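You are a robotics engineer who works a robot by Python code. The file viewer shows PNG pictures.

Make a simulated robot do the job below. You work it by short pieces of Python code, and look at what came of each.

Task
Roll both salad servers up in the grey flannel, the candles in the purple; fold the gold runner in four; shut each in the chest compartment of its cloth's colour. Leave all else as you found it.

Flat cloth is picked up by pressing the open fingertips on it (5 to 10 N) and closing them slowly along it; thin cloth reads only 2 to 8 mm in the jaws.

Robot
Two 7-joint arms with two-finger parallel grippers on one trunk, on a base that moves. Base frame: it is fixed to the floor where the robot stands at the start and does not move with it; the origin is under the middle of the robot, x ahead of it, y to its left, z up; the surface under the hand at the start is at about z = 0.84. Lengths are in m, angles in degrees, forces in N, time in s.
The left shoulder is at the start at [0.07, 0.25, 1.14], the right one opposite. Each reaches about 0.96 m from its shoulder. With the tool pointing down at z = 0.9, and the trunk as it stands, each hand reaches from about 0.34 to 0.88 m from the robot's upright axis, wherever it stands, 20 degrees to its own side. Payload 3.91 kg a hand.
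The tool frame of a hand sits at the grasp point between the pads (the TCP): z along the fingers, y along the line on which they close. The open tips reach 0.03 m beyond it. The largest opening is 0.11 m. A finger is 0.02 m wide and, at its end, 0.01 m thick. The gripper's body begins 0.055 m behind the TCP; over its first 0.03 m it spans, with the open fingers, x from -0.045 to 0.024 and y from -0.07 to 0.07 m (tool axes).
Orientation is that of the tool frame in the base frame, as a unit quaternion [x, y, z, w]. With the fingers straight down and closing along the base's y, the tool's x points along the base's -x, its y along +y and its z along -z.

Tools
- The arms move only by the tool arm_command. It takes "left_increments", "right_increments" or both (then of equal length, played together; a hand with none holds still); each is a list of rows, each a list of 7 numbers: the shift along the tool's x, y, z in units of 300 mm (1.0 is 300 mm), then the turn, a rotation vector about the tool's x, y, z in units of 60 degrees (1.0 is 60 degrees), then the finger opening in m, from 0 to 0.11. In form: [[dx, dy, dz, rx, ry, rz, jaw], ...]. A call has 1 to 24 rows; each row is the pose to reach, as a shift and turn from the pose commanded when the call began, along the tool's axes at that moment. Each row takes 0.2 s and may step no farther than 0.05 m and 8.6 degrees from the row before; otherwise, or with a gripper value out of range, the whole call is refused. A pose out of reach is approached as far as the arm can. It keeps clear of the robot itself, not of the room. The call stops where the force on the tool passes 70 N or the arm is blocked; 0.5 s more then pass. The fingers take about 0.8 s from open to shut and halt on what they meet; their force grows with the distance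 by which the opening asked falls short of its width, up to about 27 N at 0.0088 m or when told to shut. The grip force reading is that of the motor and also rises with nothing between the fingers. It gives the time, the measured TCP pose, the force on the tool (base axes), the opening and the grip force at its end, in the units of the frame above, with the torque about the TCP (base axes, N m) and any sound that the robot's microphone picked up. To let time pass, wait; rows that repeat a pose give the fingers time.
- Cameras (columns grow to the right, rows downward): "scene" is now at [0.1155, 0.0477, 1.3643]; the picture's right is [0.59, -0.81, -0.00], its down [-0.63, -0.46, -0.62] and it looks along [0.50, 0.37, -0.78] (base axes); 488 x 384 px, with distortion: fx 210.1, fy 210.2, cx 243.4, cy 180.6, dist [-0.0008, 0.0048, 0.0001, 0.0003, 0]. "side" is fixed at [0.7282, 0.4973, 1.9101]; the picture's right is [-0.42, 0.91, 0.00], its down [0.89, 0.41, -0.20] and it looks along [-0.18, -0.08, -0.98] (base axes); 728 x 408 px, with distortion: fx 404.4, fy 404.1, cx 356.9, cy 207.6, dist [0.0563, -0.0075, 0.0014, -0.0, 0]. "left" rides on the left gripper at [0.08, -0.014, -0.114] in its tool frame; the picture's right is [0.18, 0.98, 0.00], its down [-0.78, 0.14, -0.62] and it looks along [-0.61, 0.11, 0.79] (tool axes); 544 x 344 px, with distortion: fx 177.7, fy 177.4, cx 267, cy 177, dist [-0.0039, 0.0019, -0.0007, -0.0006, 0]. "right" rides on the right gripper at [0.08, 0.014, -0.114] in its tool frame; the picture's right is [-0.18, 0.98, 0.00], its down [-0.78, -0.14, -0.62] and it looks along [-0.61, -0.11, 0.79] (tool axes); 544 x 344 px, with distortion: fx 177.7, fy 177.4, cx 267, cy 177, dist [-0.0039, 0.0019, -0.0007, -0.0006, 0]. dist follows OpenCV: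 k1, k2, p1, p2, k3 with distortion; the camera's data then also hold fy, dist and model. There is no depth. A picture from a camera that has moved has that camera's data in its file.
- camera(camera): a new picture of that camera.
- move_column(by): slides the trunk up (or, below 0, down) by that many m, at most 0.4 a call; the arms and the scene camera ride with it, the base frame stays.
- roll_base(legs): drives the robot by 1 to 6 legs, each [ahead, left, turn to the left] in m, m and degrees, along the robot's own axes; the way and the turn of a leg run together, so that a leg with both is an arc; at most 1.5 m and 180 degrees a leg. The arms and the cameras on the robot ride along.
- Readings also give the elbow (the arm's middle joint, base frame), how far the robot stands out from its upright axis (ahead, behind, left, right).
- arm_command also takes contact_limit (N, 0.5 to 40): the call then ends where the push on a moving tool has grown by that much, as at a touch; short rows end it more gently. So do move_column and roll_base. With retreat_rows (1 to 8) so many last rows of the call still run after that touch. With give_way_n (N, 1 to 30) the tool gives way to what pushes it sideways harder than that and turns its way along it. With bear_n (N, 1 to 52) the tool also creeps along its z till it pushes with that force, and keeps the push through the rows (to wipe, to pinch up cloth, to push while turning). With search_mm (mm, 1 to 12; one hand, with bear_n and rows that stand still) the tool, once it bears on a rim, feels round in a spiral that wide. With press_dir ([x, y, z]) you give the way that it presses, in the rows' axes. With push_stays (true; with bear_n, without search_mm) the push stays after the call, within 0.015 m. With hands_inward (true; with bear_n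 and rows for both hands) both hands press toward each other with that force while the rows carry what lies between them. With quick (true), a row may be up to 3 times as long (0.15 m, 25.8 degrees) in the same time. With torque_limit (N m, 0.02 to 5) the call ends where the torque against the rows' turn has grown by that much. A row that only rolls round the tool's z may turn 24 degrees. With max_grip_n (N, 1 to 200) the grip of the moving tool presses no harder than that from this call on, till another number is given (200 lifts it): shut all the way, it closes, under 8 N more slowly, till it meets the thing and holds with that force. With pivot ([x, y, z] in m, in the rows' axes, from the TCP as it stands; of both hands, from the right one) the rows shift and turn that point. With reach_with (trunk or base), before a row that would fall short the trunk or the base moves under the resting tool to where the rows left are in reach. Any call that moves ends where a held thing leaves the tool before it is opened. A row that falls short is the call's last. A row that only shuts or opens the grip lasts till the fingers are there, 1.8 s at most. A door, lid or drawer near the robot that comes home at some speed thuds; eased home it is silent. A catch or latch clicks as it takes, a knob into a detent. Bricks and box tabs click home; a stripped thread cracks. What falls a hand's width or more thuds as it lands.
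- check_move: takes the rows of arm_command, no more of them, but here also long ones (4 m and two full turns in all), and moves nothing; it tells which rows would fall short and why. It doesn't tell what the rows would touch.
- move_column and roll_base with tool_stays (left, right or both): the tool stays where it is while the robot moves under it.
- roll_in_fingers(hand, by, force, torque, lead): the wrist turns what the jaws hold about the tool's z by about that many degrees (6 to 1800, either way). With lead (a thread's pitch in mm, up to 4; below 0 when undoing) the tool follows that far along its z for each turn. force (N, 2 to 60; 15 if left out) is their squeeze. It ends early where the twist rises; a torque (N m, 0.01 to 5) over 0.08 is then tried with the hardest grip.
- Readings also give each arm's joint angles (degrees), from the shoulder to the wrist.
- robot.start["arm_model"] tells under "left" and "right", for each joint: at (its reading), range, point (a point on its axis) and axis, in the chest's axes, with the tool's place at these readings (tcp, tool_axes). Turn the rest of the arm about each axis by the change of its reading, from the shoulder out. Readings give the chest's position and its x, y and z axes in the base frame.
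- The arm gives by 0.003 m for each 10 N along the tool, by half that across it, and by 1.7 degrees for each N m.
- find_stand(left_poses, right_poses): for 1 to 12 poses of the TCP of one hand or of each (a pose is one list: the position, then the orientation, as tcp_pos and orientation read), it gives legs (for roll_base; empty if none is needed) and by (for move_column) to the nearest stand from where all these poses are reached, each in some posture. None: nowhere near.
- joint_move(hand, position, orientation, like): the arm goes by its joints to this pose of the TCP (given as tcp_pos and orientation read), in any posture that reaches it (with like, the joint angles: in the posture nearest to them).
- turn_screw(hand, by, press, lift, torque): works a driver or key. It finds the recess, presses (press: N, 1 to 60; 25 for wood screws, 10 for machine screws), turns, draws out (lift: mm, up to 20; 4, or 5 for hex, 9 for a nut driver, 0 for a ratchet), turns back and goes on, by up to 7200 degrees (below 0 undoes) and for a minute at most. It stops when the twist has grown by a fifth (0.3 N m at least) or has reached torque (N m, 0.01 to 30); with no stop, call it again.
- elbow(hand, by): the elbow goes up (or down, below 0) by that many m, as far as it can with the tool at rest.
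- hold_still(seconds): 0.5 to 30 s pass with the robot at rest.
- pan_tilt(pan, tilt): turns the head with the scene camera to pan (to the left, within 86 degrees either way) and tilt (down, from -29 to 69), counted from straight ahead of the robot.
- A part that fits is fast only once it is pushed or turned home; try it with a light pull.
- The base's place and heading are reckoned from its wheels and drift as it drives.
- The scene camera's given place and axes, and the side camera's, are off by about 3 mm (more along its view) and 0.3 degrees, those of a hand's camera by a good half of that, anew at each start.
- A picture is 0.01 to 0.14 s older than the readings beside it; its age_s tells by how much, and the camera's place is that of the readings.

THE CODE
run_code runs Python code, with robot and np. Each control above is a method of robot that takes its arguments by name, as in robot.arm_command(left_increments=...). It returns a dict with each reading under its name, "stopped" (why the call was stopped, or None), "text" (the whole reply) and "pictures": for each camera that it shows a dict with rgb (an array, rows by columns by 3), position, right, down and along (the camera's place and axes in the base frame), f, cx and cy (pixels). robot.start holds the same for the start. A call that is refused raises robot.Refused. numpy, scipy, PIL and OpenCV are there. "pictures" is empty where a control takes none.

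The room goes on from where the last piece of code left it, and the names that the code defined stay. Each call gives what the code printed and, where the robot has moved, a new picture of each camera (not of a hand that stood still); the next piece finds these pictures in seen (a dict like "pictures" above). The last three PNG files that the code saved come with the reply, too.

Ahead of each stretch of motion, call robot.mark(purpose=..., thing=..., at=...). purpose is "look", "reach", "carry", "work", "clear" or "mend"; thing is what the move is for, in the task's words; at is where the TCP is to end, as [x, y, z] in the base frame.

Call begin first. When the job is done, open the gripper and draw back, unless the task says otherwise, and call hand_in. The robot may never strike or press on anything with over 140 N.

Request:
begin()

```text
The code runs in /workdir/runs/start0.
clock: 0.0
left_tcp_pos: [0.3902, 0.5759, 1.0336]
left_orientation: [-0.003, 1.0, -0.001, 0.003]
left_force: [0.0, 0.0, 0.0]
left_moment: [0.0, 0.0, 0.0]
left_gripper_width: 0.1098
left_grasp_force: 0.0
left_joint angles: [-53.9, 81.5, 71.7, 112.8, 92.0, -107.6, 15.7]
left_elbow: [0.0409, 0.6479, 1.1111]
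right_tcp_pos: [0.5759, 0.0657, 1.0763]
right_orientation: [-0.002, 1.0, 0.0, -0.001]
right_force: [0.0, 0.0, 0.0]
right_moment: [0.0, 0.0, 0.0]
right_gripper_width: 0.1098
right_grasp_force: 0.2
right_joint angles: [100.9, 8.2, -85.2, 82.5, -80.1, 97.4, -104.7]
right_elbow: [0.4609, -0.287, 1.216]
trunk travel left (down, up): [-0.575, 0.365]
robot x, y, heading: [0.0023, 0.0005, -0.1]
stands out: [0.62, 0.29, 0.72, 0.35]
chest position: [0.0037, 0.0025, 1.1394]
chest axes: [[1.0, 0.0, -0.0032], [0.0, 1.0, -0.0021], [0.0032, 0.0021, 1.0]]
head pan, tilt: [36.2, 51.3]
at 0 s; pictures: scene, right, left, side
```

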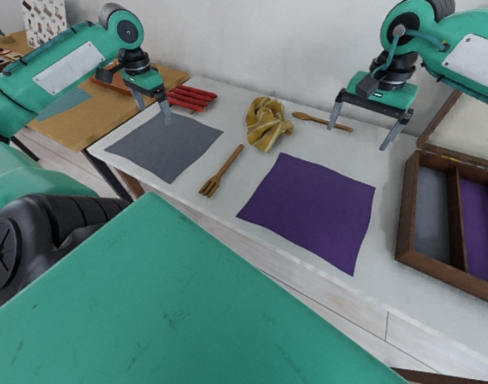

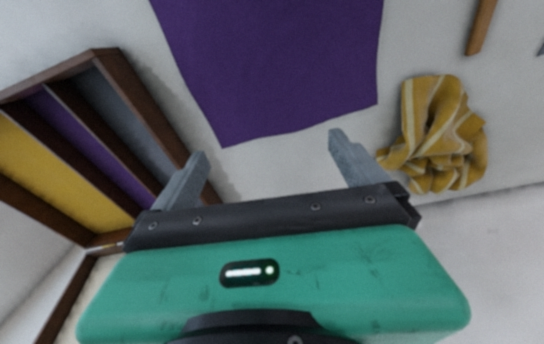

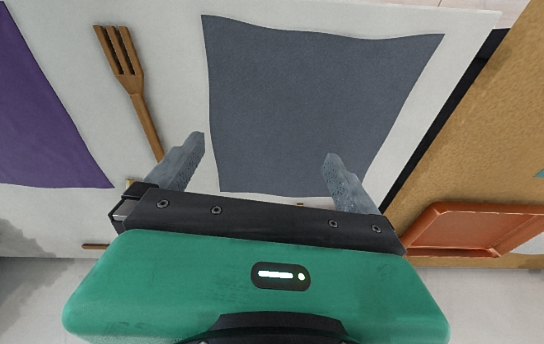

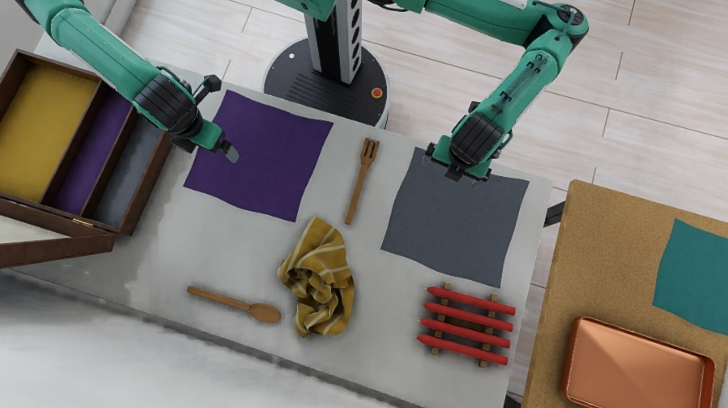

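```python
import numpy as np, cv2, json
from PIL import Image
from scipy.spatial.transform import Rotation as Rot
S=robot.start
print(S.keys())
for k,v in S['pictures'].items():
    print(k,{a:(b if a!='rgb' else b.shape) for a,b in v.items()})
print(S['arm_model'])
print([m for m in dir(robot) if not m.startswith('_')])
def save(p,name,sc=2,crop=None):
    im=p['rgb'] if isinstance(p,dict) else p
    im=np.asarray(im).astype(np.uint8)
    if crop: im=im[crop[1]:crop[3],crop[0]:crop[2]]
    im=cv2.resize(im,None,fx=sc,fy=sc,interpolation=cv2.INTER_CUBIC)
    Image.fromarray(im).save(name)
save(S['pictures']['side'],'side.png',2)
save(S['pictures']['scene'],'scene.png',3)
```

```text
dict_keys(['stopped', 'text', 'clock', 'left_tcp_pos', 'left_orientation', 'left_force', 'left_moment', 'left_gripper_width', 'left_grasp_force', 'left_joint angles', 'left_elbow', 'right_tcp_pos', 'right_orientation', 'right_force', 'right_moment', 'right_gripper_width', 'right_grasp_force', 'right_joint angles', 'right_elbow', 'trunk travel left (down, up)', 'robot x, y, heading', 'stands out', 'chest position', 'chest axes', 'head pan, tilt', 'pictures', 'arm_model'])
scene {'position': array([0.1155, 0.0477, 1.3643]), 'right': array([ 5.912e-01, -8.065e-01, -2.000e-04]), 'down': array([-0.6312, -0.4626, -0.6225]), 'along': array([ 0.502 ,  0.3682, -0.7826]), 'f': 210.1, 'cx': 243.4, 'cy': 180.6, 'fy': 210.2, 'dist': array([-0.0008,  0.0048,  0.0001,  0.0003,  0.    ]), 'model': 'radial', 'age_s': 0.024, 'rgb': (384, 488, 3)}
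right {'position': array([0.4959, 0.0795, 1.1899]), 'right': array([1.744e-01, 9.847e-01, 9.000e-04]), 'down': array([ 0.7779, -0.1383,  0.613 ]), 'along': array([ 0.6037, -0.1062, -0.7901]), 'f': 177.7, 'cx': 267.0, 'cy': 177.0, 'fy': 177.4, 'dist': array([-0.0039,  0.0019, -0.0007, -0.0006,  0.    ]), 'model': 'radial', 'age_s': 0.041, 'rgb': (344, 544, 3)}
left {'position': array([0.3096, 0.5609, 1.1474]), 'right': array([-0.1831,  0.9831, -0.0014]), 'down': array([0.7721, 0.1447, 0.6188]), 'along': array([ 0.6085,  0.1123, -0.7856]), 'f': 177.7, 'cx': 267.0, 'cy': 177.0, 'fy': 177.4, 'dist': array([-0.0039,  0.0019, -0.0007, -0.0006,  0.    ]), 'model': 'radial', 'age_s': 0.029, 'rgb': (344, 544, 3)}
side {'position': array([0.7282, 0.4973, 1.9101]), 'right': array([-0.4233,  0.906 ,  0.    ]), 'down': array([ 0.8877,  0.4148, -0.2   ]), 'along': array([-0.1812, -0.0847, -0.9798]), 'f': 404.4, 'cx': 356.9, 'cy': 207.6, 'fy': 404.1, 'dist': array([ 0.0563, -0.0075,  0.0014, -0.    ,  0.    ]), 'model': 'radial', 'age_s': 0.029, 'rgb': (408, 728, 3)}
{'left': {'at': [-53.89, 81.53, 71.73, 112.8, 92.03, -107.62, 15.73], 'range': [[-66.0, 170.0], [-23.0, 147.0], [-147.0, 147.0], [2.0, 144.0], [-164.0, 164.0], [-115.0, 115.0], [-172.0, 172.0]], 'point': [[0.0664, 0.172, 0.0009], [0.0664, 0.2476, 0.0011], [0.0521, 0.3663, -0.0091], [0.0378, 0.6461, -0.0269], [0.1512, 0.6352, 0.011], [0.3814, 0.571, 0.0897], [0.382, 0.5711, 0.0347]], 'axis': [[0.0, -1.0, -0.0021], [0.592, 0.0017, -0.806], [0.1187, -0.9893, 0.085], [0.3122, -0.0441, -0.949], [-0.9149, 0.2551, -0.3129], [-0.2668, -0.9637, -0.0057], [-0.0118, -0.0027, 0.9999]], 'slides': [False, False, False, False, False, False, False], 'tcp': [0.3836, 0.5715, -0.1003], 'tool_axes': [[-0.9999, -0.0044, -0.0118], [-0.0045, 1.0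, 0.0026], [0.0118, 0.0027, -0.9999]]}, 'right': {'at': [100.85, 8.15, -85.23, 82.53, -80.11, 97.41, -104.72], 'range': [[-66.0, 170.0], [-23.0, 147.0], [-147.0, 147.0], [2.0, 144.0], [-164.0, 164.0], [-115.0, 115.0], [-172.0, 172.0]], 'point': [[0.0664, -0.1768, 0.0002], [0.0664, -0.2524, 0.0], [0.183, -0.2695, 0.0227], [0.4575, -0.2896, 0.0779], [0.5058, -0.1814, 0.0973], [0.5682, 0.06, 0.1311], [0.5685, 0.0602, 0.0761]], 'axis': [[0.0, -1.0, -0.0021], [0.1914, 0.0021, -0.9815], [0.9716, -0.1422, 0.1891], [-0.2023, -0.0844, 0.9757], [0.2481, 0.9594, 0.1345], [-0.968, 0.2508, -0.0031], [0.0043, 0.0046, -1.0]], 'slides': [False, False, False, False, False, False, False], 'tcp': [0.5691, 0.0609, -0.0589], 'tool_axes': [[-1.0, -0.0034, -0.0043], [-0.0034, 1.0, 0.0045], [0.0043, 0.0046, -1.0]]}}
['Refused', 'start']
at 0 s; pictures: side.png, scene.png
```

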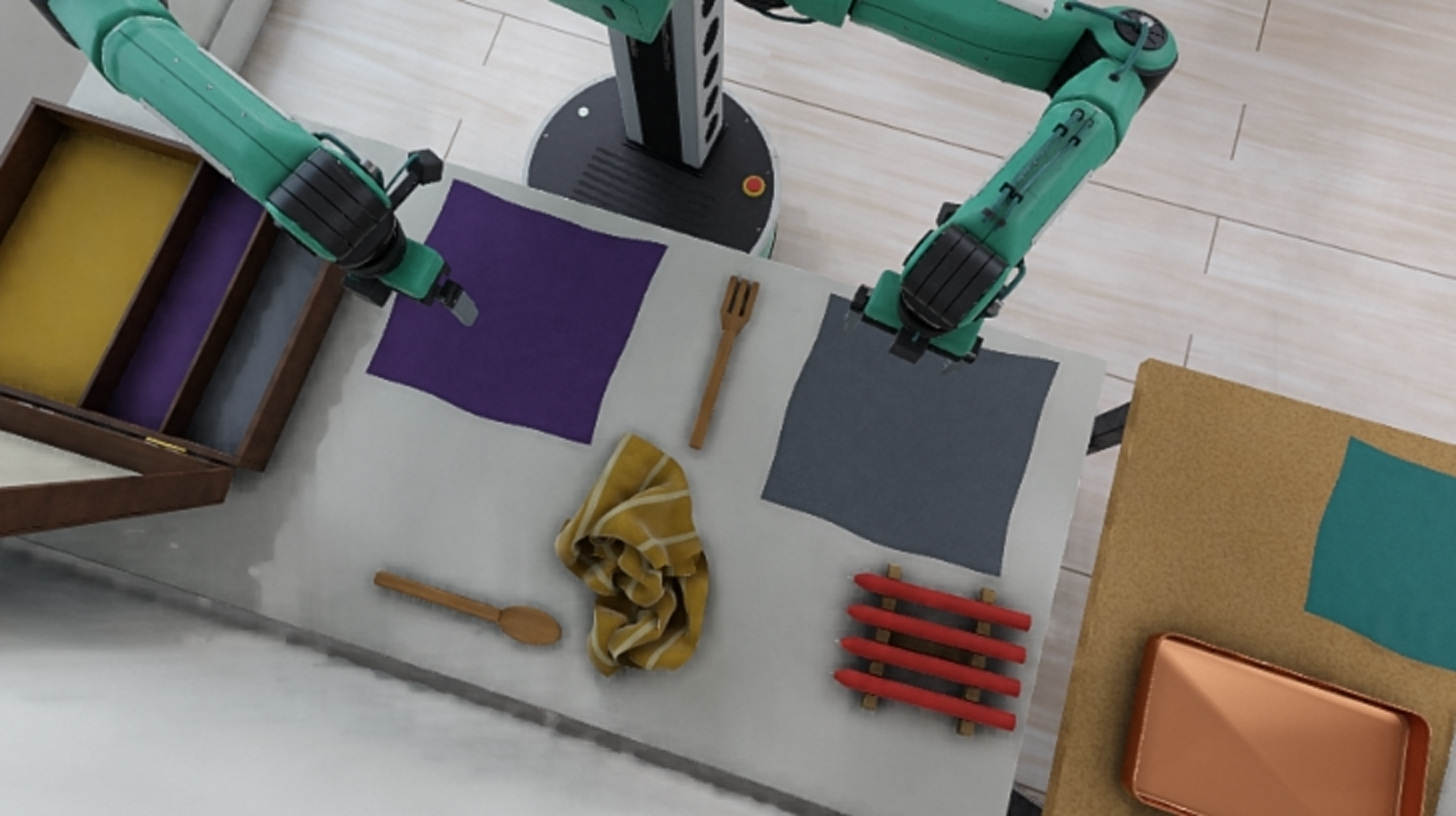

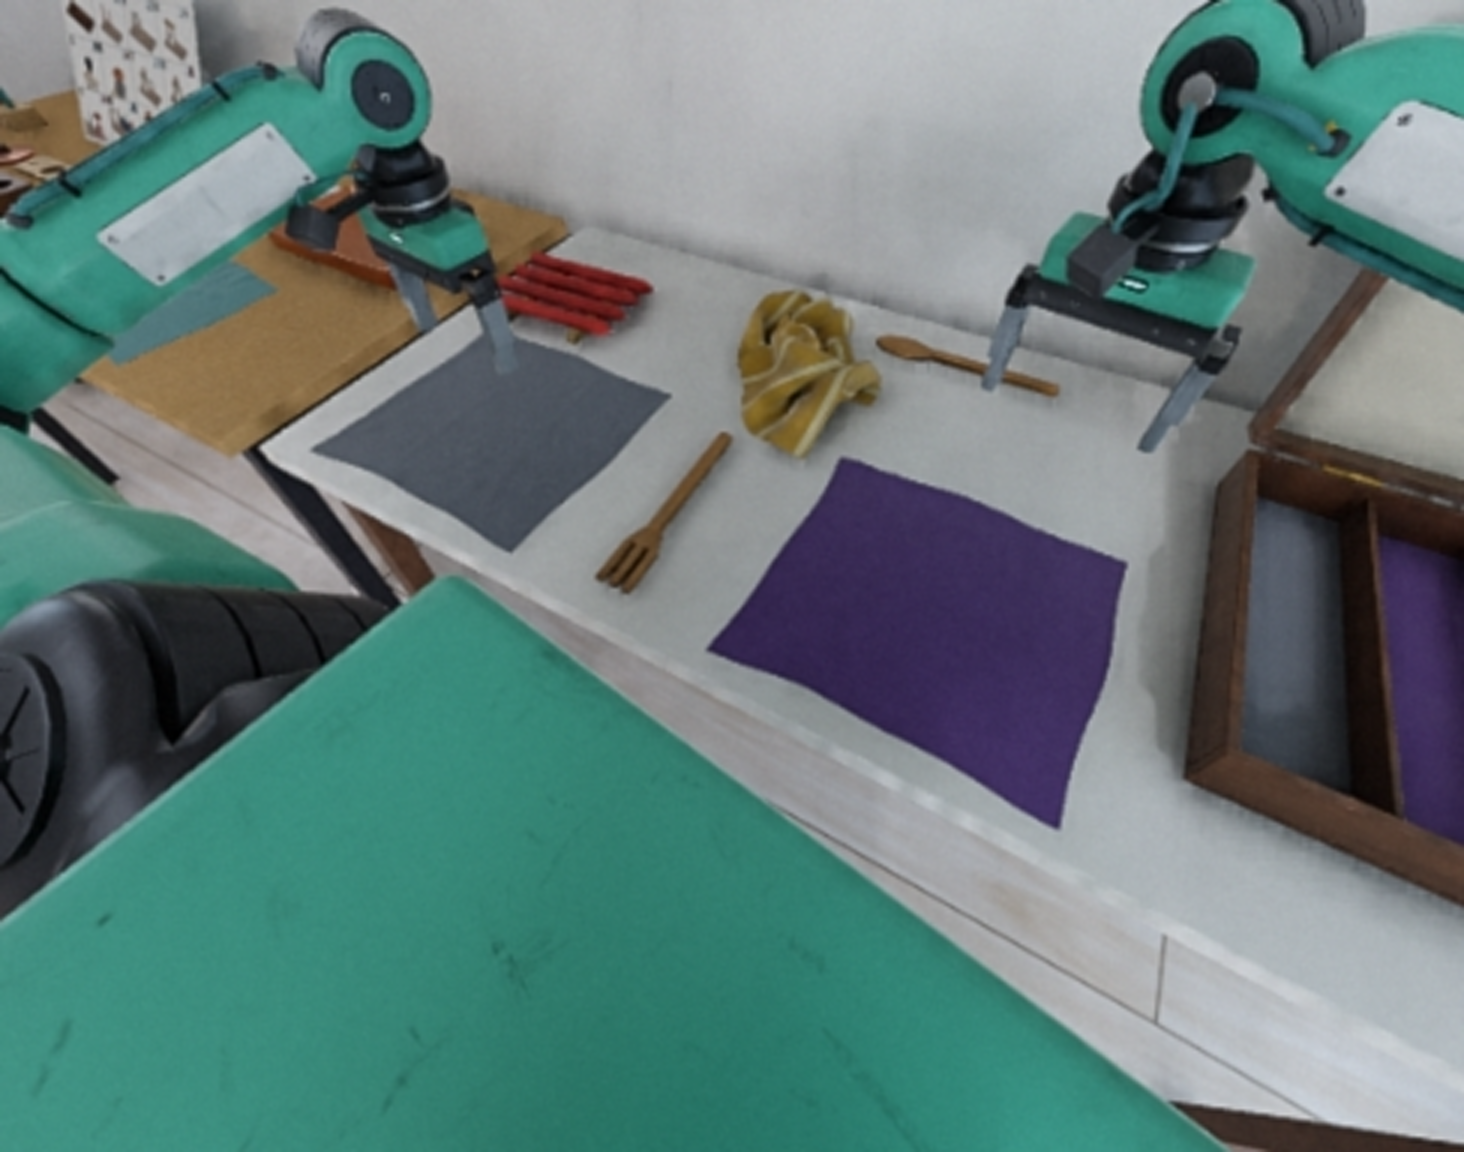

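```python
def K(p): return np.array([[p['f'],0,p['cx']],[0,p.get('fy',p['f']),p['cy']],[0,0,1.]])
def RM(p):
    M=np.array([p['right'],p['down'],p['along']],float)
    u,s,vt=np.linalg.svd(M); return u@vt
def ray(p,uv):
    n=cv2.undistortPoints(np.array([[uv]],float),K(p),np.array(p['dist'],float))[0,0]
    d=RM(p).T@np.array([n[0],n[1],1]); return np.array(p['position'],float),d/np.linalg.norm(d)
def onz(p,uv,z=0.84):
    o,d=ray(p,uv); return o+d*(z-o[2])/d[2]
def proj(p,X):
    X=np.atleast_2d(np.array(X,float)); c=(X-p['position'])@RM(p).T
    z=np.where(c[:,2]>1e-3,c[:,2],np.nan)
    x=c[:,0]/z;y=c[:,1]/z;k1,k2,p1,p2,k3=p['dist'];r2=x*x+y*y
    r2=np.where(r2>6,np.nan,r2)
    f=1+k1*r2+k2*r2*r2+k3*r2**3
    xd=x*f+2*p1*x*y+p2*(r2+2*x*x); yd=y*f+p1*(r2+2*y*y)+2*p2*x*y
    return np.stack([p['f']*xd+p['cx'],p.get('fy',p['f'])*yd+p['cy']],1)
def tri(*a):
    A=np.zeros((3,3));b=np.zeros(3);rs=[]
    for p,uv in a:
        o,d=ray(p,uv);M=np.eye(3)-np.outer(d,d);A+=M;b+=M@o;rs.append((o,M))
    X=np.linalg.solve(A,b)
    return X.round(4),[round(float(np.linalg.norm(M@(X-o))),4) for o,M in rs]
def ortho(p,name,xr=(0.2,1.0),yr=(-0.7,0.9),z=0.84,res=0.001,grid=0.05,gain=1.0,marks=None):
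    # image: up=+x, left=+y
    xs=np.arange(xr[1],xr[0],-res);ys=np.arange(yr[1],yr[0],-res)
    Y,X=np.meshgrid(ys,xs);P=np.stack([X.ravel(),Y.ravel(),np.full(X.size,z)],1)
    uv=np.nan_to_num(proj(p,P),nan=-10).astype(np.float32).reshape(X.shape+(2,))
    im=cv2.remap(np.asarray(p['rgb']).astype(np.uint8),uv[...,0],uv[...,1],cv2.INTER_CUBIC)
    if gain!=1: im=(255*(im/255.)**(1/gain)).astype(np.uint8)
    raw=im.copy()
    if grid:
        ov=im.copy()
        for x in np.arange(np.ceil(xr[0]/grid)*grid,xr[1],grid):
            r=int(round((xr[1]-x)/res));cv2.line(ov,(0,r),(im.shape[1],r),(0,255,255),1)
        for y in np.arange(np.ceil(yr[0]/grid)*grid,yr[1],grid):
            c=int(round((yr[1]-y)/res));cv2.line(ov,(c,0),(c,im.shape[0]),(0,255,255),1)
        im=cv2.addWeighted(ov,0.25,im,0.75,0)
        for x in np.arange(np.ceil(xr[0]/grid)*grid,xr[1],grid):
            r=int(round((xr[1]-x)/res));cv2.putText(im,'%.2f'%x,(2,r+4),0,0.45,(255,255,0),1)
        for y in np.arange(np.ceil(yr[0]/grid)*grid,yr[1],grid):
            c=int(round((yr[1]-y)/res));cv2.putText(im,'%.2f'%y,(c-18,14),0,0.42,(255,255,0),1)
    if marks is not None:
        for m in marks:
            cv2.drawMarker(im,(int((yr[1]-m[1])/res),int((xr[1]-m[0])/res)),(255,0,0),cv2.MARKER_CROSS,12,1)
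    if name: Image.fromarray(im).save(name)
    return raw
P0=S['pictures']
sd,sc=P0['side'],P0['scene']
def s2(u,v): return ((u+0.5)/2-0.5,(v+0.5)/2-0.5)
def s3(u,v): return ((u+0.5)/3-0.5,(v+0.5)/3-0.5)
for n,a,b in [('purple nl',(667,246),(708,650)),('purple nr',(455,179),(1059,828)),('purple fr',(367,372),(1127,564)),('purple fl',(590,444),(841,458)),('grey nr',(831,294),(511,551)),('grey fr',(761,497),(671,396)),('grey nl',(1059,362),(311,450)),('chest back top left',(264,470),(1254,452)),('table corner',(1105,360),(259,447))]:
    print(n,tri((sd,s2(*a)),(sc,s3(*b))))
ortho(sd,'o1.png',gain=1.3);ortho(sc,'o2.png',gain=1.3)
```

```text
purple nl (array([0.3366, 0.2389, 0.8355]), [0.0015, 0.0015])
purple nr (array([ 0.3741, -0.0789,  0.837 ]), [0.0022, 0.0022])
purple fr (array([ 0.6744, -0.051 ,  0.8354]), [0.0023, 0.0023])
purple fl (array([0.6362, 0.2682, 0.8358]), [0.0015, 0.0015])
grey nr (array([0.3056, 0.4776, 0.8383]), [0.0016, 0.0016])
grey fr (array([0.6043, 0.506 , 0.8373]), [0.0016, 0.0016])
grey nl (array([0.2667, 0.7954, 0.8367]), [0.0034, 0.0034])
chest back top left (array([ 0.8438, -0.0937,  0.8871]), [0.0182, 0.0182])
table corner (array([0.2346, 0.8524, 0.8339]), [0.0008, 0.0008])
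at 0 s; pictures: o1.png, o2.png
```

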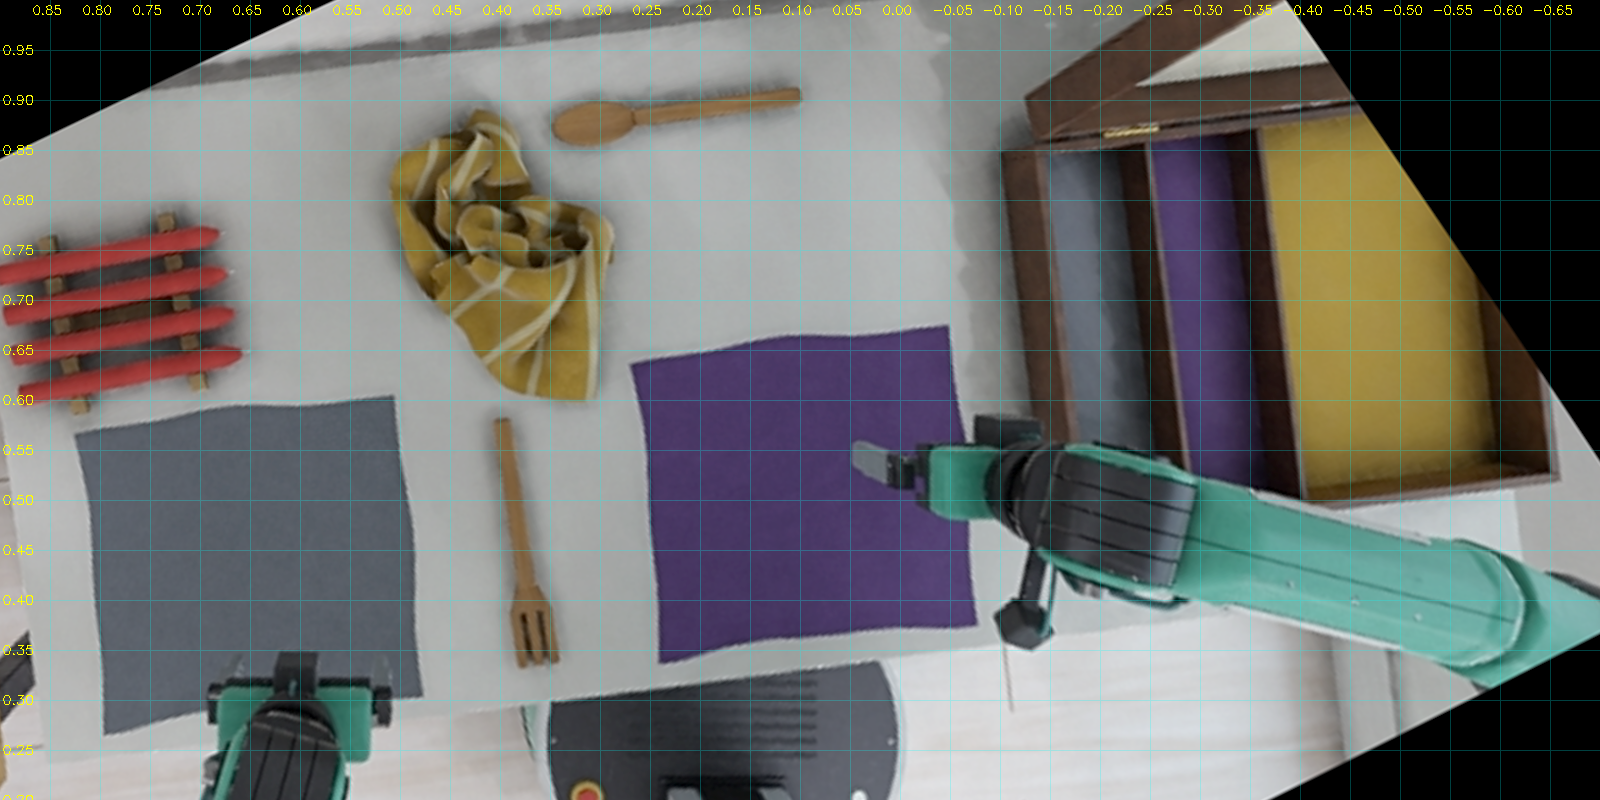

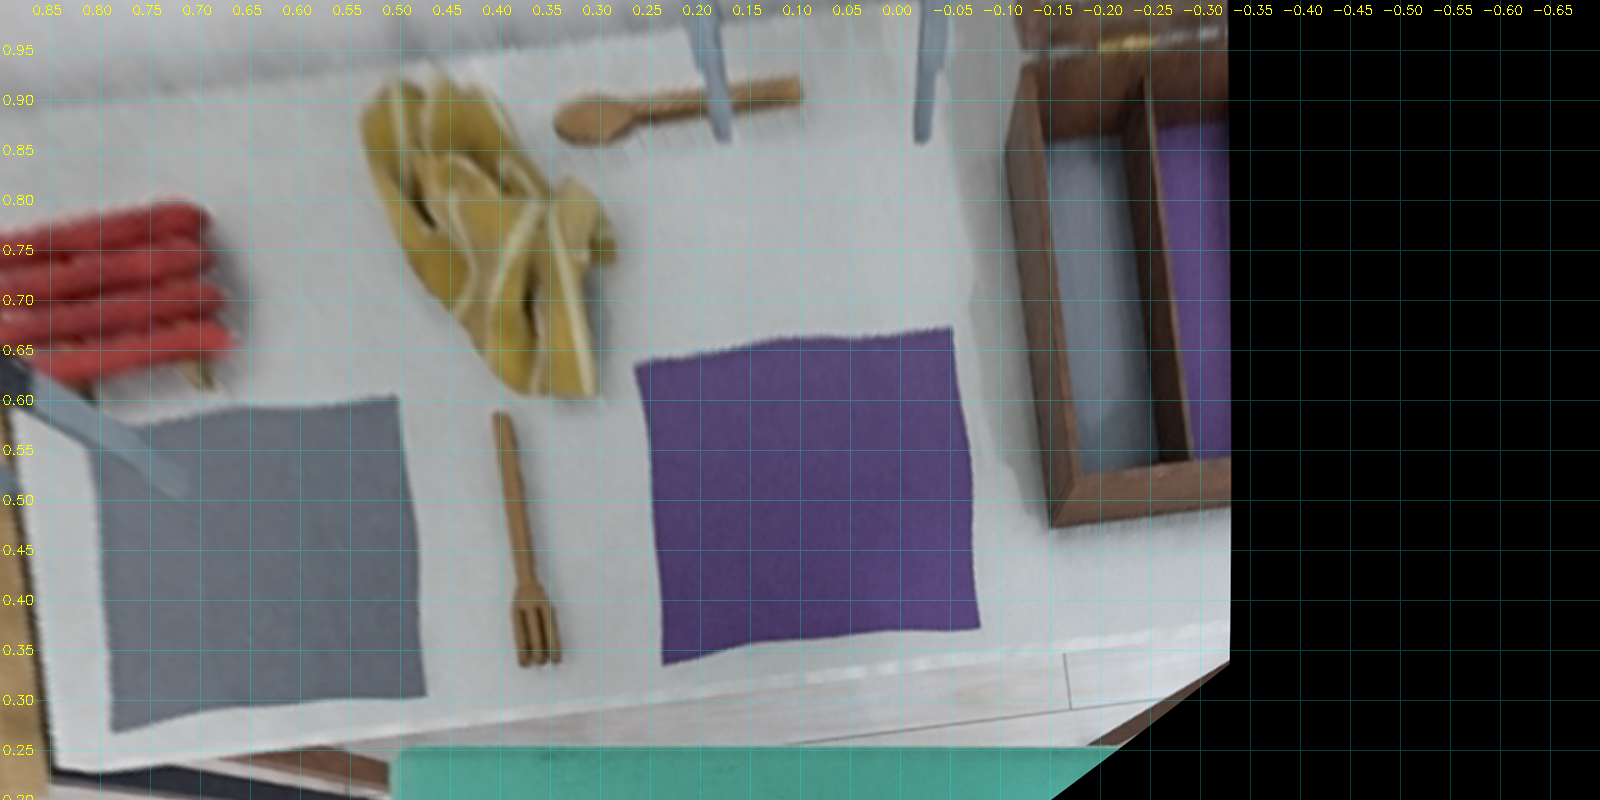

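```python
def zoom(p,name,crop,sc=5,gain=1.4,step=20):
    im=np.asarray(p['rgb']).astype(np.uint8)[crop[1]:crop[3],crop[0]:crop[2]]
    im=cv2.resize(im,None,fx=sc,fy=sc,interpolation=cv2.INTER_CUBIC)
    im=(255*(im/255.)**(1/gain)).astype(np.uint8)
    for u in range(int(np.ceil(crop[0]/step))*step,crop[2],step):
        c=int((u-crop[0]+0.5)*sc);cv2.line(im,(c,0),(c,8),(255,255,0),1);cv2.putText(im,str(u),(c-12,22),0,0.42,(255,255,0),1)
    for v in range(int(np.ceil(crop[1]/step))*step,crop[3],step):
        r=int((v-crop[1]+0.5)*sc);cv2.line(im,(0,r),(8,r),(255,255,0),1);cv2.putText(im,str(v),(10,r+4),0,0.42,(255,255,0),1)
    Image.fromarray(im).save(name)
zoom(sd,'a.png',(0,30,200,280),5,1.7)
zoom(P0['right'],'b.png',(0,30,240,344),4,1.7)
zoom(sc,'c.png',(368,70,488,320),5,1.7)
```

```text
at 0 s; pictures: a.png, b.png, c.png
```

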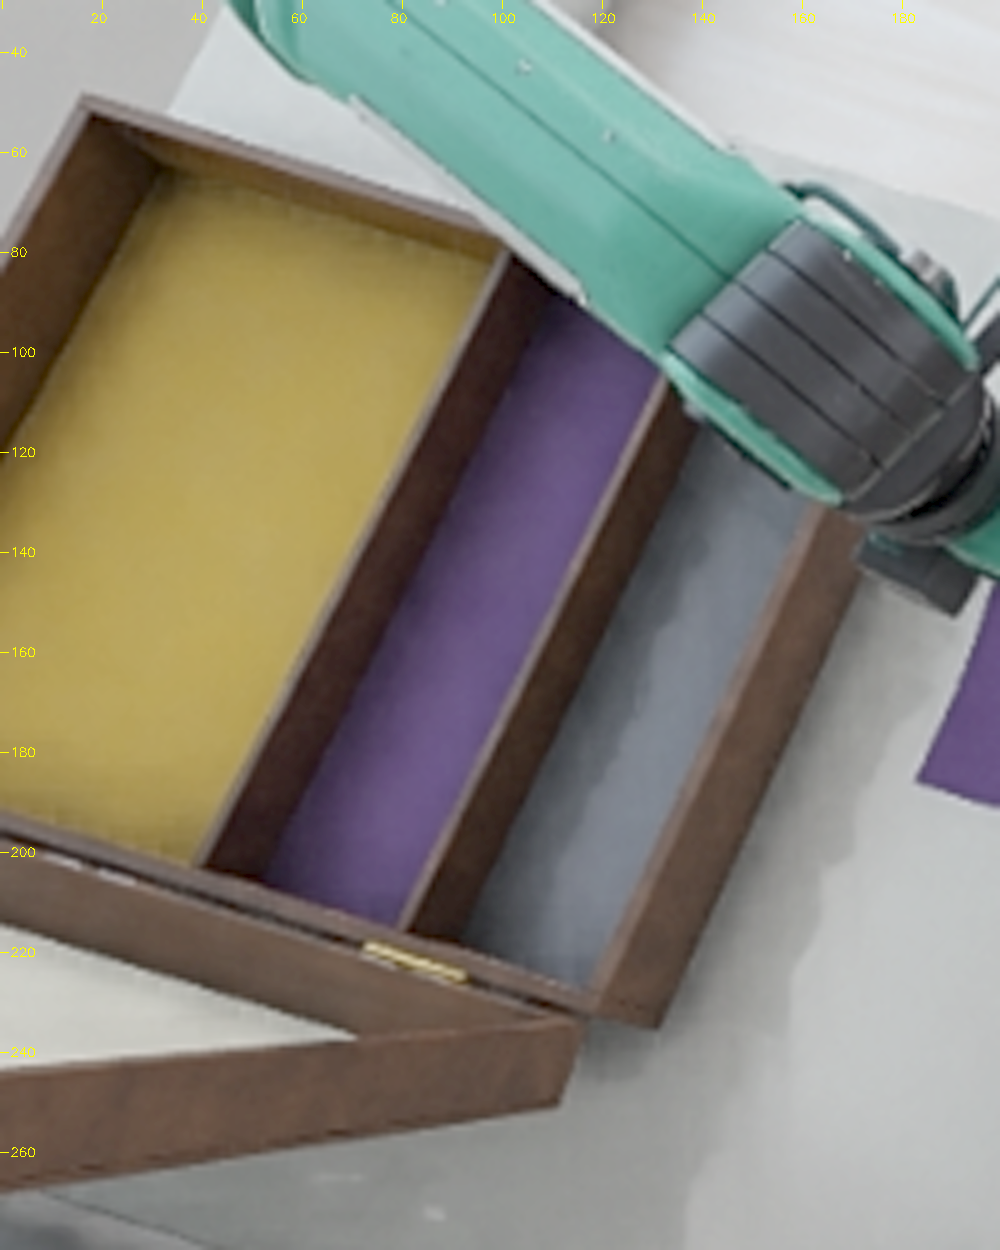

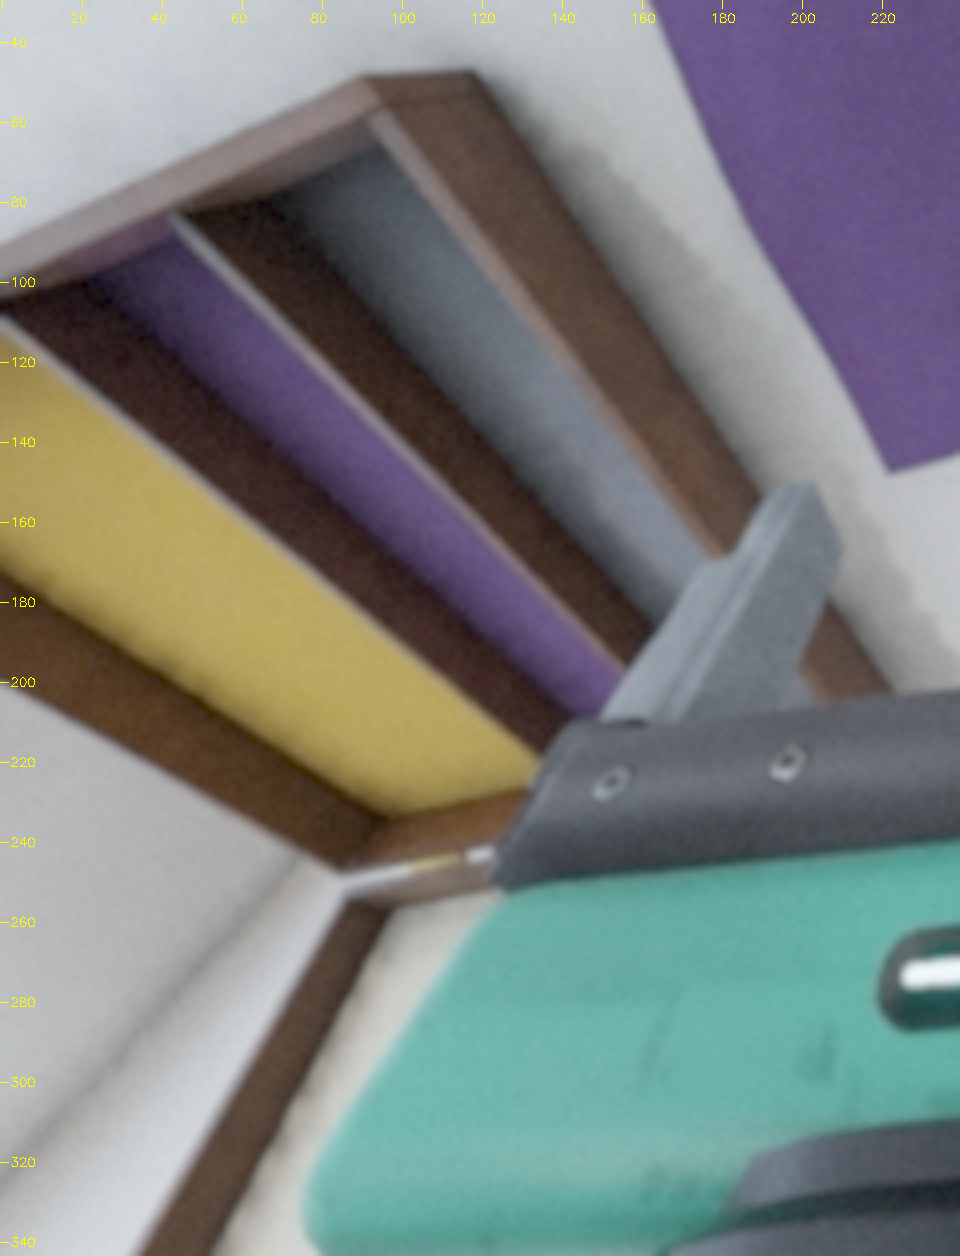

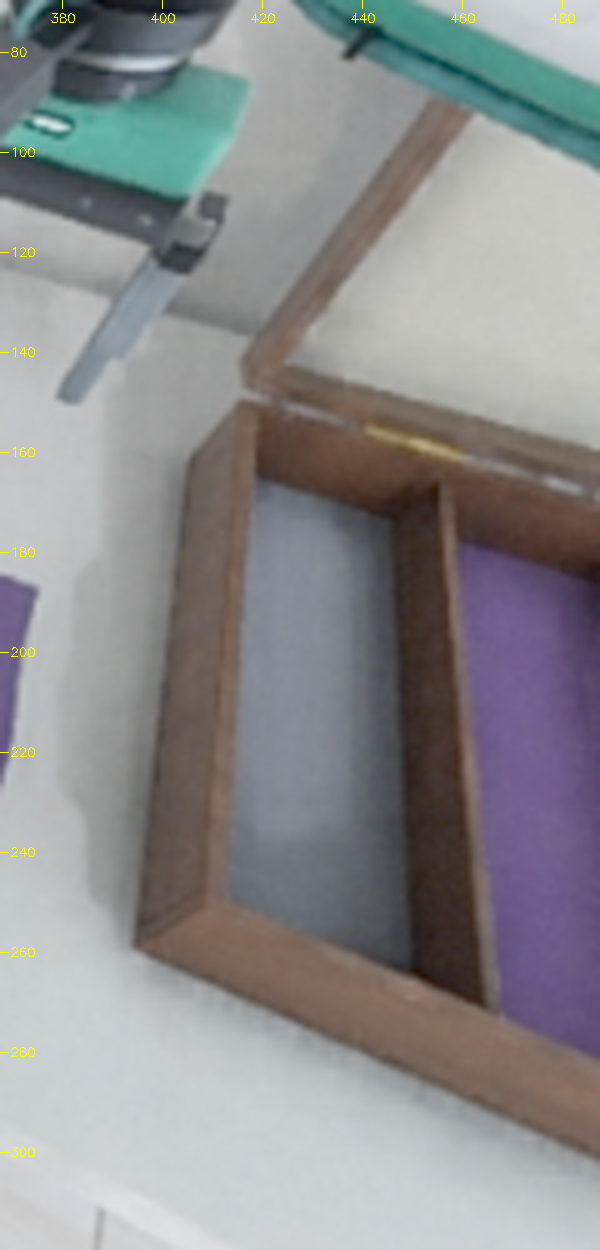

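```python
zoom(sd,'a.png',(400,265,530,385),8,1.2,10)
zoom(sd,'b.png',(170,120,400,350),5,1.2,10)
zoom(P0['left'],'c.png',(60,0,220,180),6,1.2,10)
```

```text
at 0 s; pictures: a.png, b.png, c.png
```

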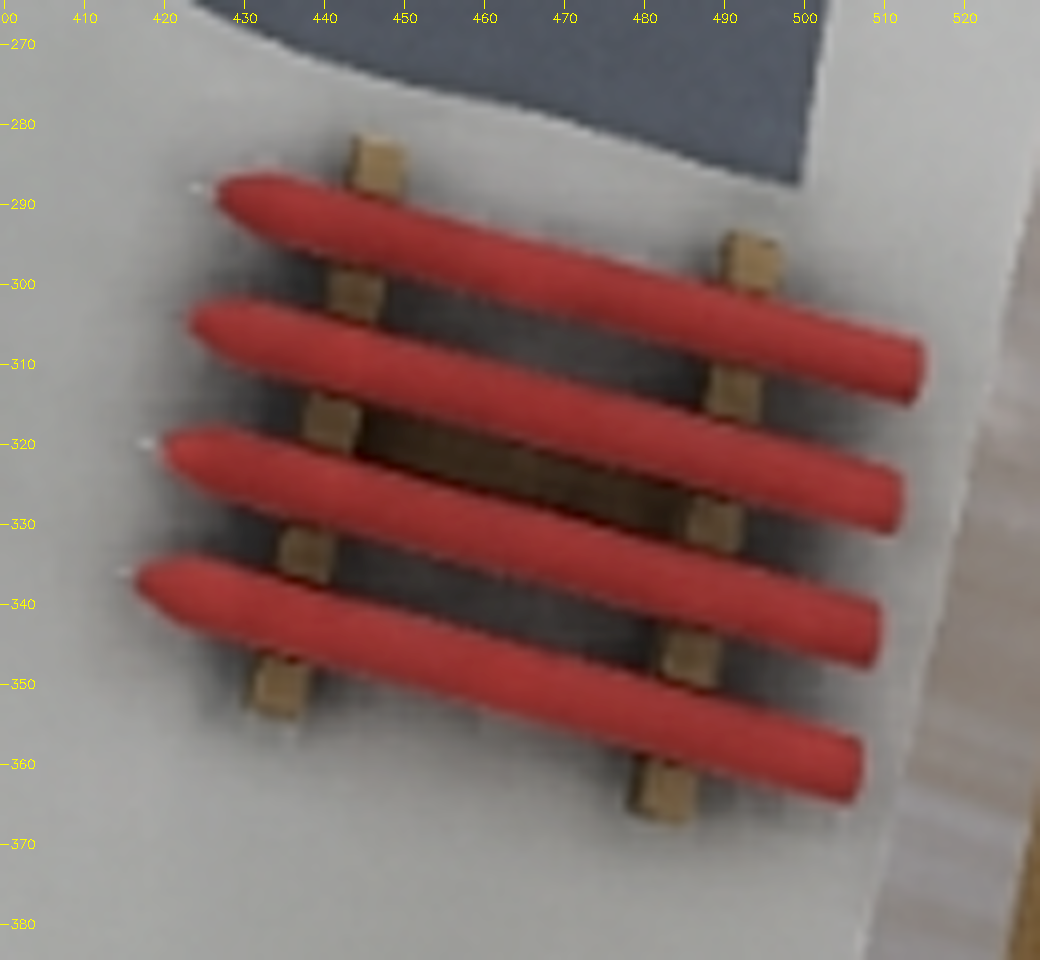

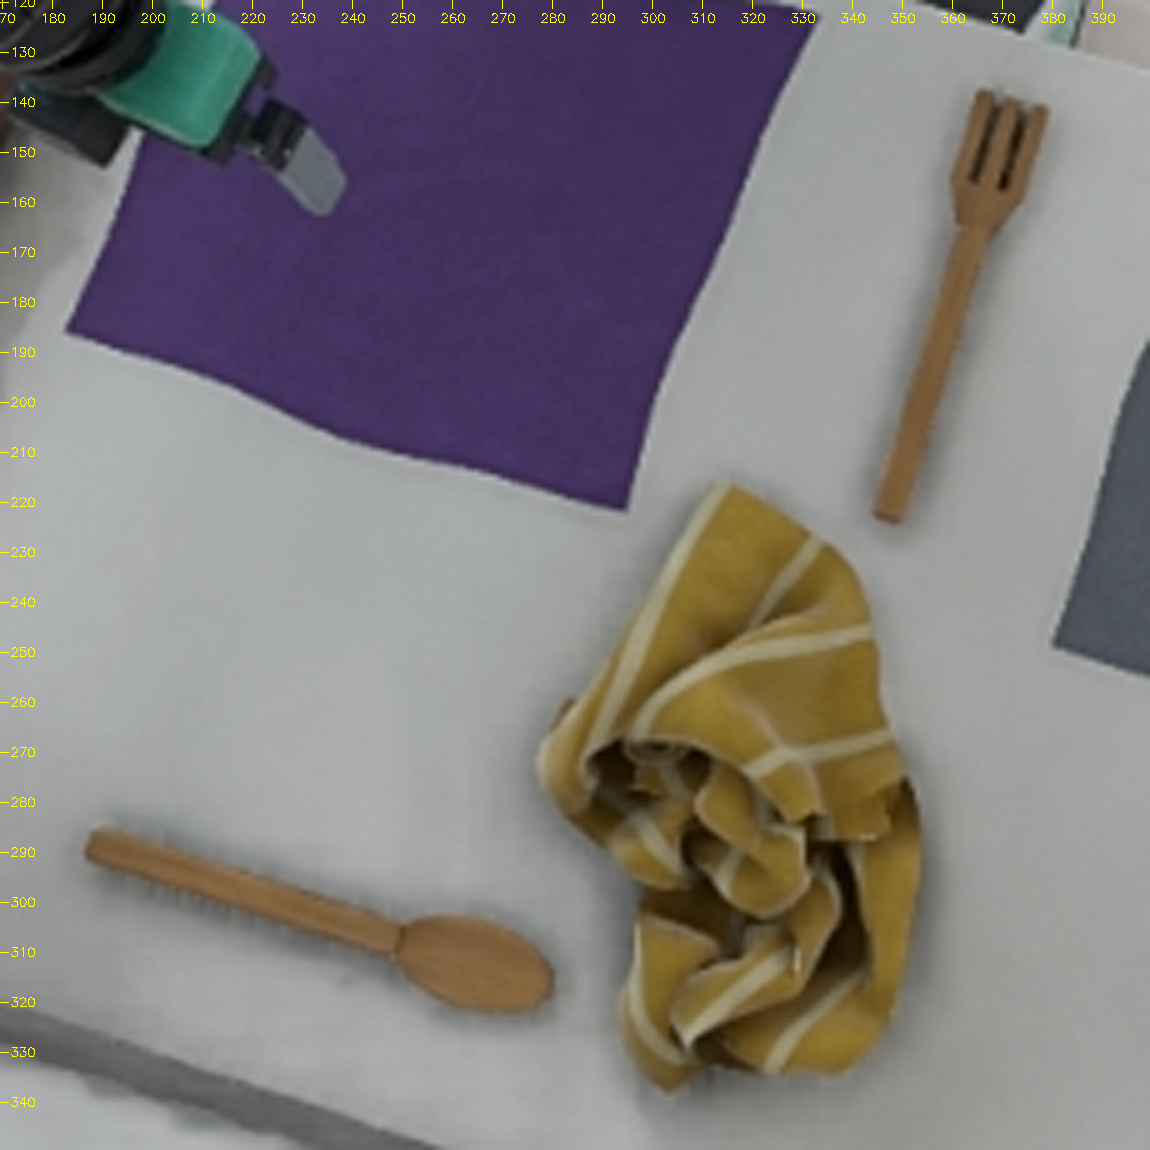

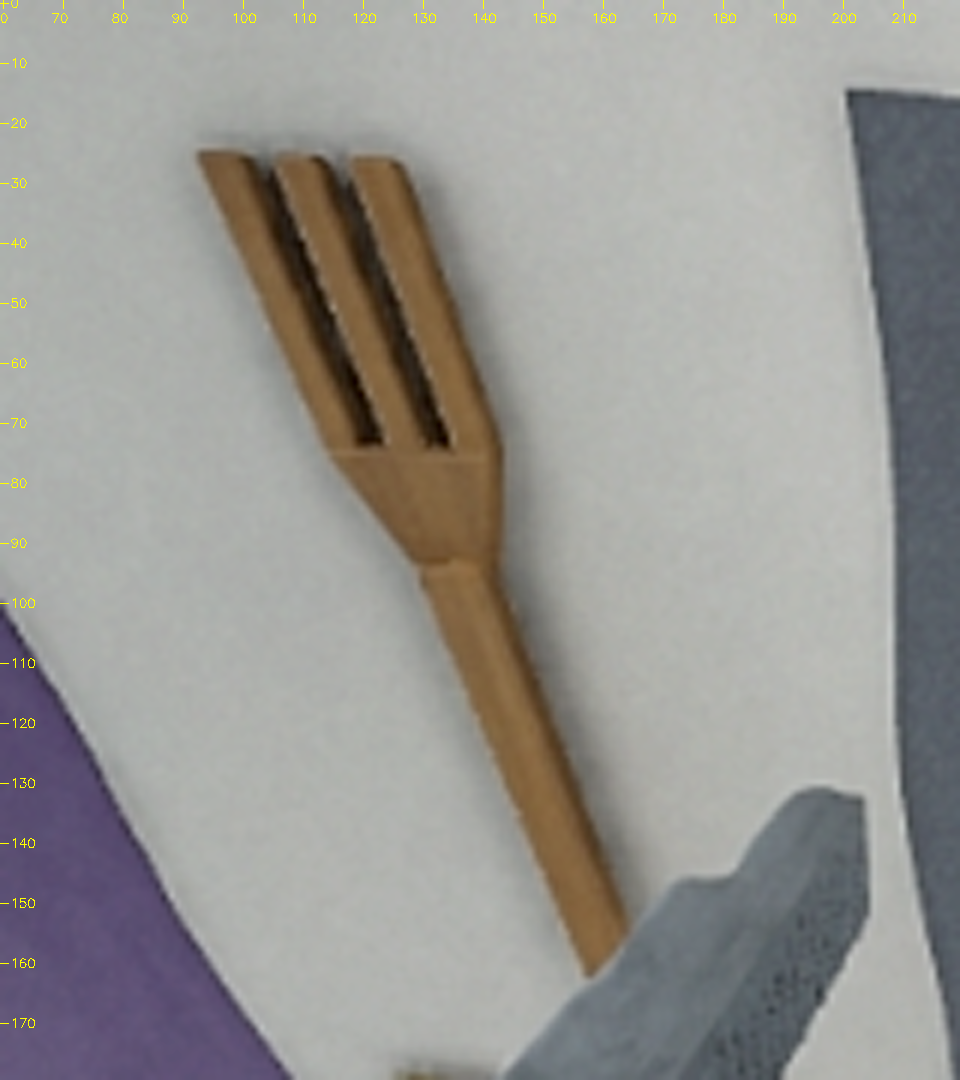

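```python
TH=np.radians(7.0)
RT=Rot.from_euler('z',TH).as_matrix()
def B(p): return RT@np.array(p,float)      # table -> base
def T(p): return (RT.T@np.array(p,float)).round(4)   # base -> table
def zp(crop,sc,x,y): return (crop[0]+(x+0.5)/sc-0.5,crop[1]+(y+0.5)/sc-0.5)
A=lambda x,y:(sd,zp((0,30),5,x,y)); Bq=lambda x,y:(P0['right'],zp((0,30),4,x,y)); C=lambda x,y:(sc,zp((368,70),5,x,y))
for n,a in [('front left top out',(Bq(360,75),C(203,900))),('front left bot',(Bq(475,70),C(135,948))),('back left top',(A(595,1008),C(240,402))),('back left bot',(A(660,1030),C(190,460))),
  ('div1 back top',(A(402,932),C(445,485))),('div1 front top',(Bq(175,215),C(495,1010))),('div2 front top',(A(503,252),Bq(-5,312)))]:
    X,e=tri(*a);print(n,T(X),e)
for n,a in [('fr top',A(82,93)),('div2 back',A(200,866)),('div2 front',A(503,252)),('div1 back',A(402,932)),('div1 mid',A(660,378)),('left mid',A(818,508)),('left back',A(590,1000))]:
    print(n,T(onz(*a,z=0.905)))
for n,a in [('gold floor fr',A(163,170)),('gold floor br',Bq(385,820)),('grey floor',Bq(275,200)),('purple floor',Bq(85,285))]:
    print(n,T(onz(*a,z=0.846)))
D=lambda x,y:(sd,zp((170,120),5,x,y));E=lambda x,y:(P0['left'],zp((60,0),6,x,y))
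for n,a in [('fork tine r',(D(980,92),E(198,152))),('fork tine l',(D(1047,107),E(402,162))),('fork neck',(D(975,228),E(458,565))),('fork shoulder r',(D(952,180),E(333,457))),('fork shoulder l',(D(1025,197),E(497,455)))]:
    X,e=tri(*a);print(n,T(X),e)
for n,a in [('fork end',D(888,520)),('fork end r',D(874,517)),('fork end l',D(900,523)),('spoon end',D(88,843)),('spoon neck',D(400,940)),('spoon tip',D(553,985)),('sp w1',D(487,918)),('sp w2',D(465,1008))]:
    print(n,T(onz(*a,z=0.845)))
for n,a in [('purple nl',(667,246)),('purple nr',(455,179)),('purple fr',(367,372)),('purple fl',(590,444)),('grey nr',(831,294)),('grey fr',(761,497)),('grey nl',(1059,362)),('grey fl',(1000,576))]:
    print(n,T(onz(sd,s2(*a),0.837)))
F=lambda x,y:(sd,zp((400,265),8,x,y))
for a,b in [((217,193),(924,374)),((190,318),(902,502)),((162,450),(880,635)),((137,578),(860,770)),((915,340),(905,405))]:
    print(T(onz(*F(*a),0.865)),T(onz(*F(*b),0.865)))
print(tri(F(217,193),(sc,s3(612,330))),tri(F(137,578),(sc,s3(652,287))))
```

```text
front left top out [ 0.4445 -0.1997  0.9094] [0.0007, 0.0007]
front left bot [ 0.4441 -0.2024  0.8506] [0.0004, 0.0004]
back left top [ 0.8265 -0.2057  0.8946] [0.0009, 0.0009]
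back left bot [ 0.8297 -0.2056  0.8376] [0.0027, 0.0027]
div1 back top [ 0.8203 -0.3211  0.883 ] [0.0028, 0.0028]
div1 front top [ 0.4559 -0.3083  0.9022] [0.0013, 0.0013]
div2 front top [ 0.4617 -0.4261  0.8883] [0.0033, 0.0033]
fr top [ 0.4569 -0.6503  0.905 ]
div2 back [ 0.8186 -0.4075  0.905 ]
div2 front [ 0.4702 -0.4107  0.905 ]
div1 back [ 0.8195 -0.3021  0.905 ]
div1 mid [ 0.51   -0.3059  0.905 ]
left mid [ 0.551 -0.201  0.905]
left back [ 0.8231 -0.2024  0.905 ]
gold floor fr [ 0.4662 -0.6511  0.846 ]
gold floor br [ 0.8219 -0.6657  0.846 ]
grey floor [ 0.4548 -0.3231  0.846 ]
purple floor [ 0.456  -0.4388  0.846 ]
fork tine r [0.3799 0.2981 0.8492] [0.003, 0.003]
fork tine l [0.3771 0.3368 0.8452] [0.001, 0.001]
fork neck [0.458  0.3205 0.8506] [0.001, 0.001]
fork shoulder r [0.4351 0.2998 0.8503] [0.0015, 0.0015]
fork shoulder l [0.4321 0.3407 0.8509] [0.0018, 0.0018]
fork end [0.6261 0.3264 0.845 ]
fork end r [0.6269 0.3188 0.845 ]
fork end l [0.6256 0.333  0.845 ]
spoon end [ 0.9105 -0.0095  0.845 ]
spoon neck [0.9076 0.1587 0.845 ]
spoon tip [0.9047 0.2401 0.845 ]
sp w1 [0.8841 0.1967 0.845 ]
sp w2 [0.9285 0.2019 0.845 ]
purple nl [0.3631 0.1977 0.837 ]
purple nr [ 0.3615 -0.1215  0.837 ]
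purple fr [ 0.6631 -0.1295  0.837 ]
purple fl [0.6637 0.1903 0.837 ]
grey nr [0.3599 0.438  0.837 ]
grey fr [0.6606 0.4299 0.837 ]
grey nl [0.3588 0.7593 0.837 ]
grey fl [0.6615 0.7527 0.837 ]
[0.7246 0.5709 0.865 ] [0.7084 0.7925 0.865 ]
[0.764  0.5733 0.865 ] [0.7476 0.7947 0.865 ]
[0.8047 0.5759 0.865 ] [0.7875 0.7971 0.865 ]
[0.8433 0.579  0.865 ] [0.827  0.8001 0.865 ]
[0.6993 0.7876 0.865 ] [0.7193 0.7891 0.865 ]
(array([0.6512, 0.6539, 0.8543]), [0.0035, 0.0035]) (array([0.7679, 0.6773, 0.8579]), [0.0018, 0.0018])
at 0 s; pictures: none, as the robot has not moved
```

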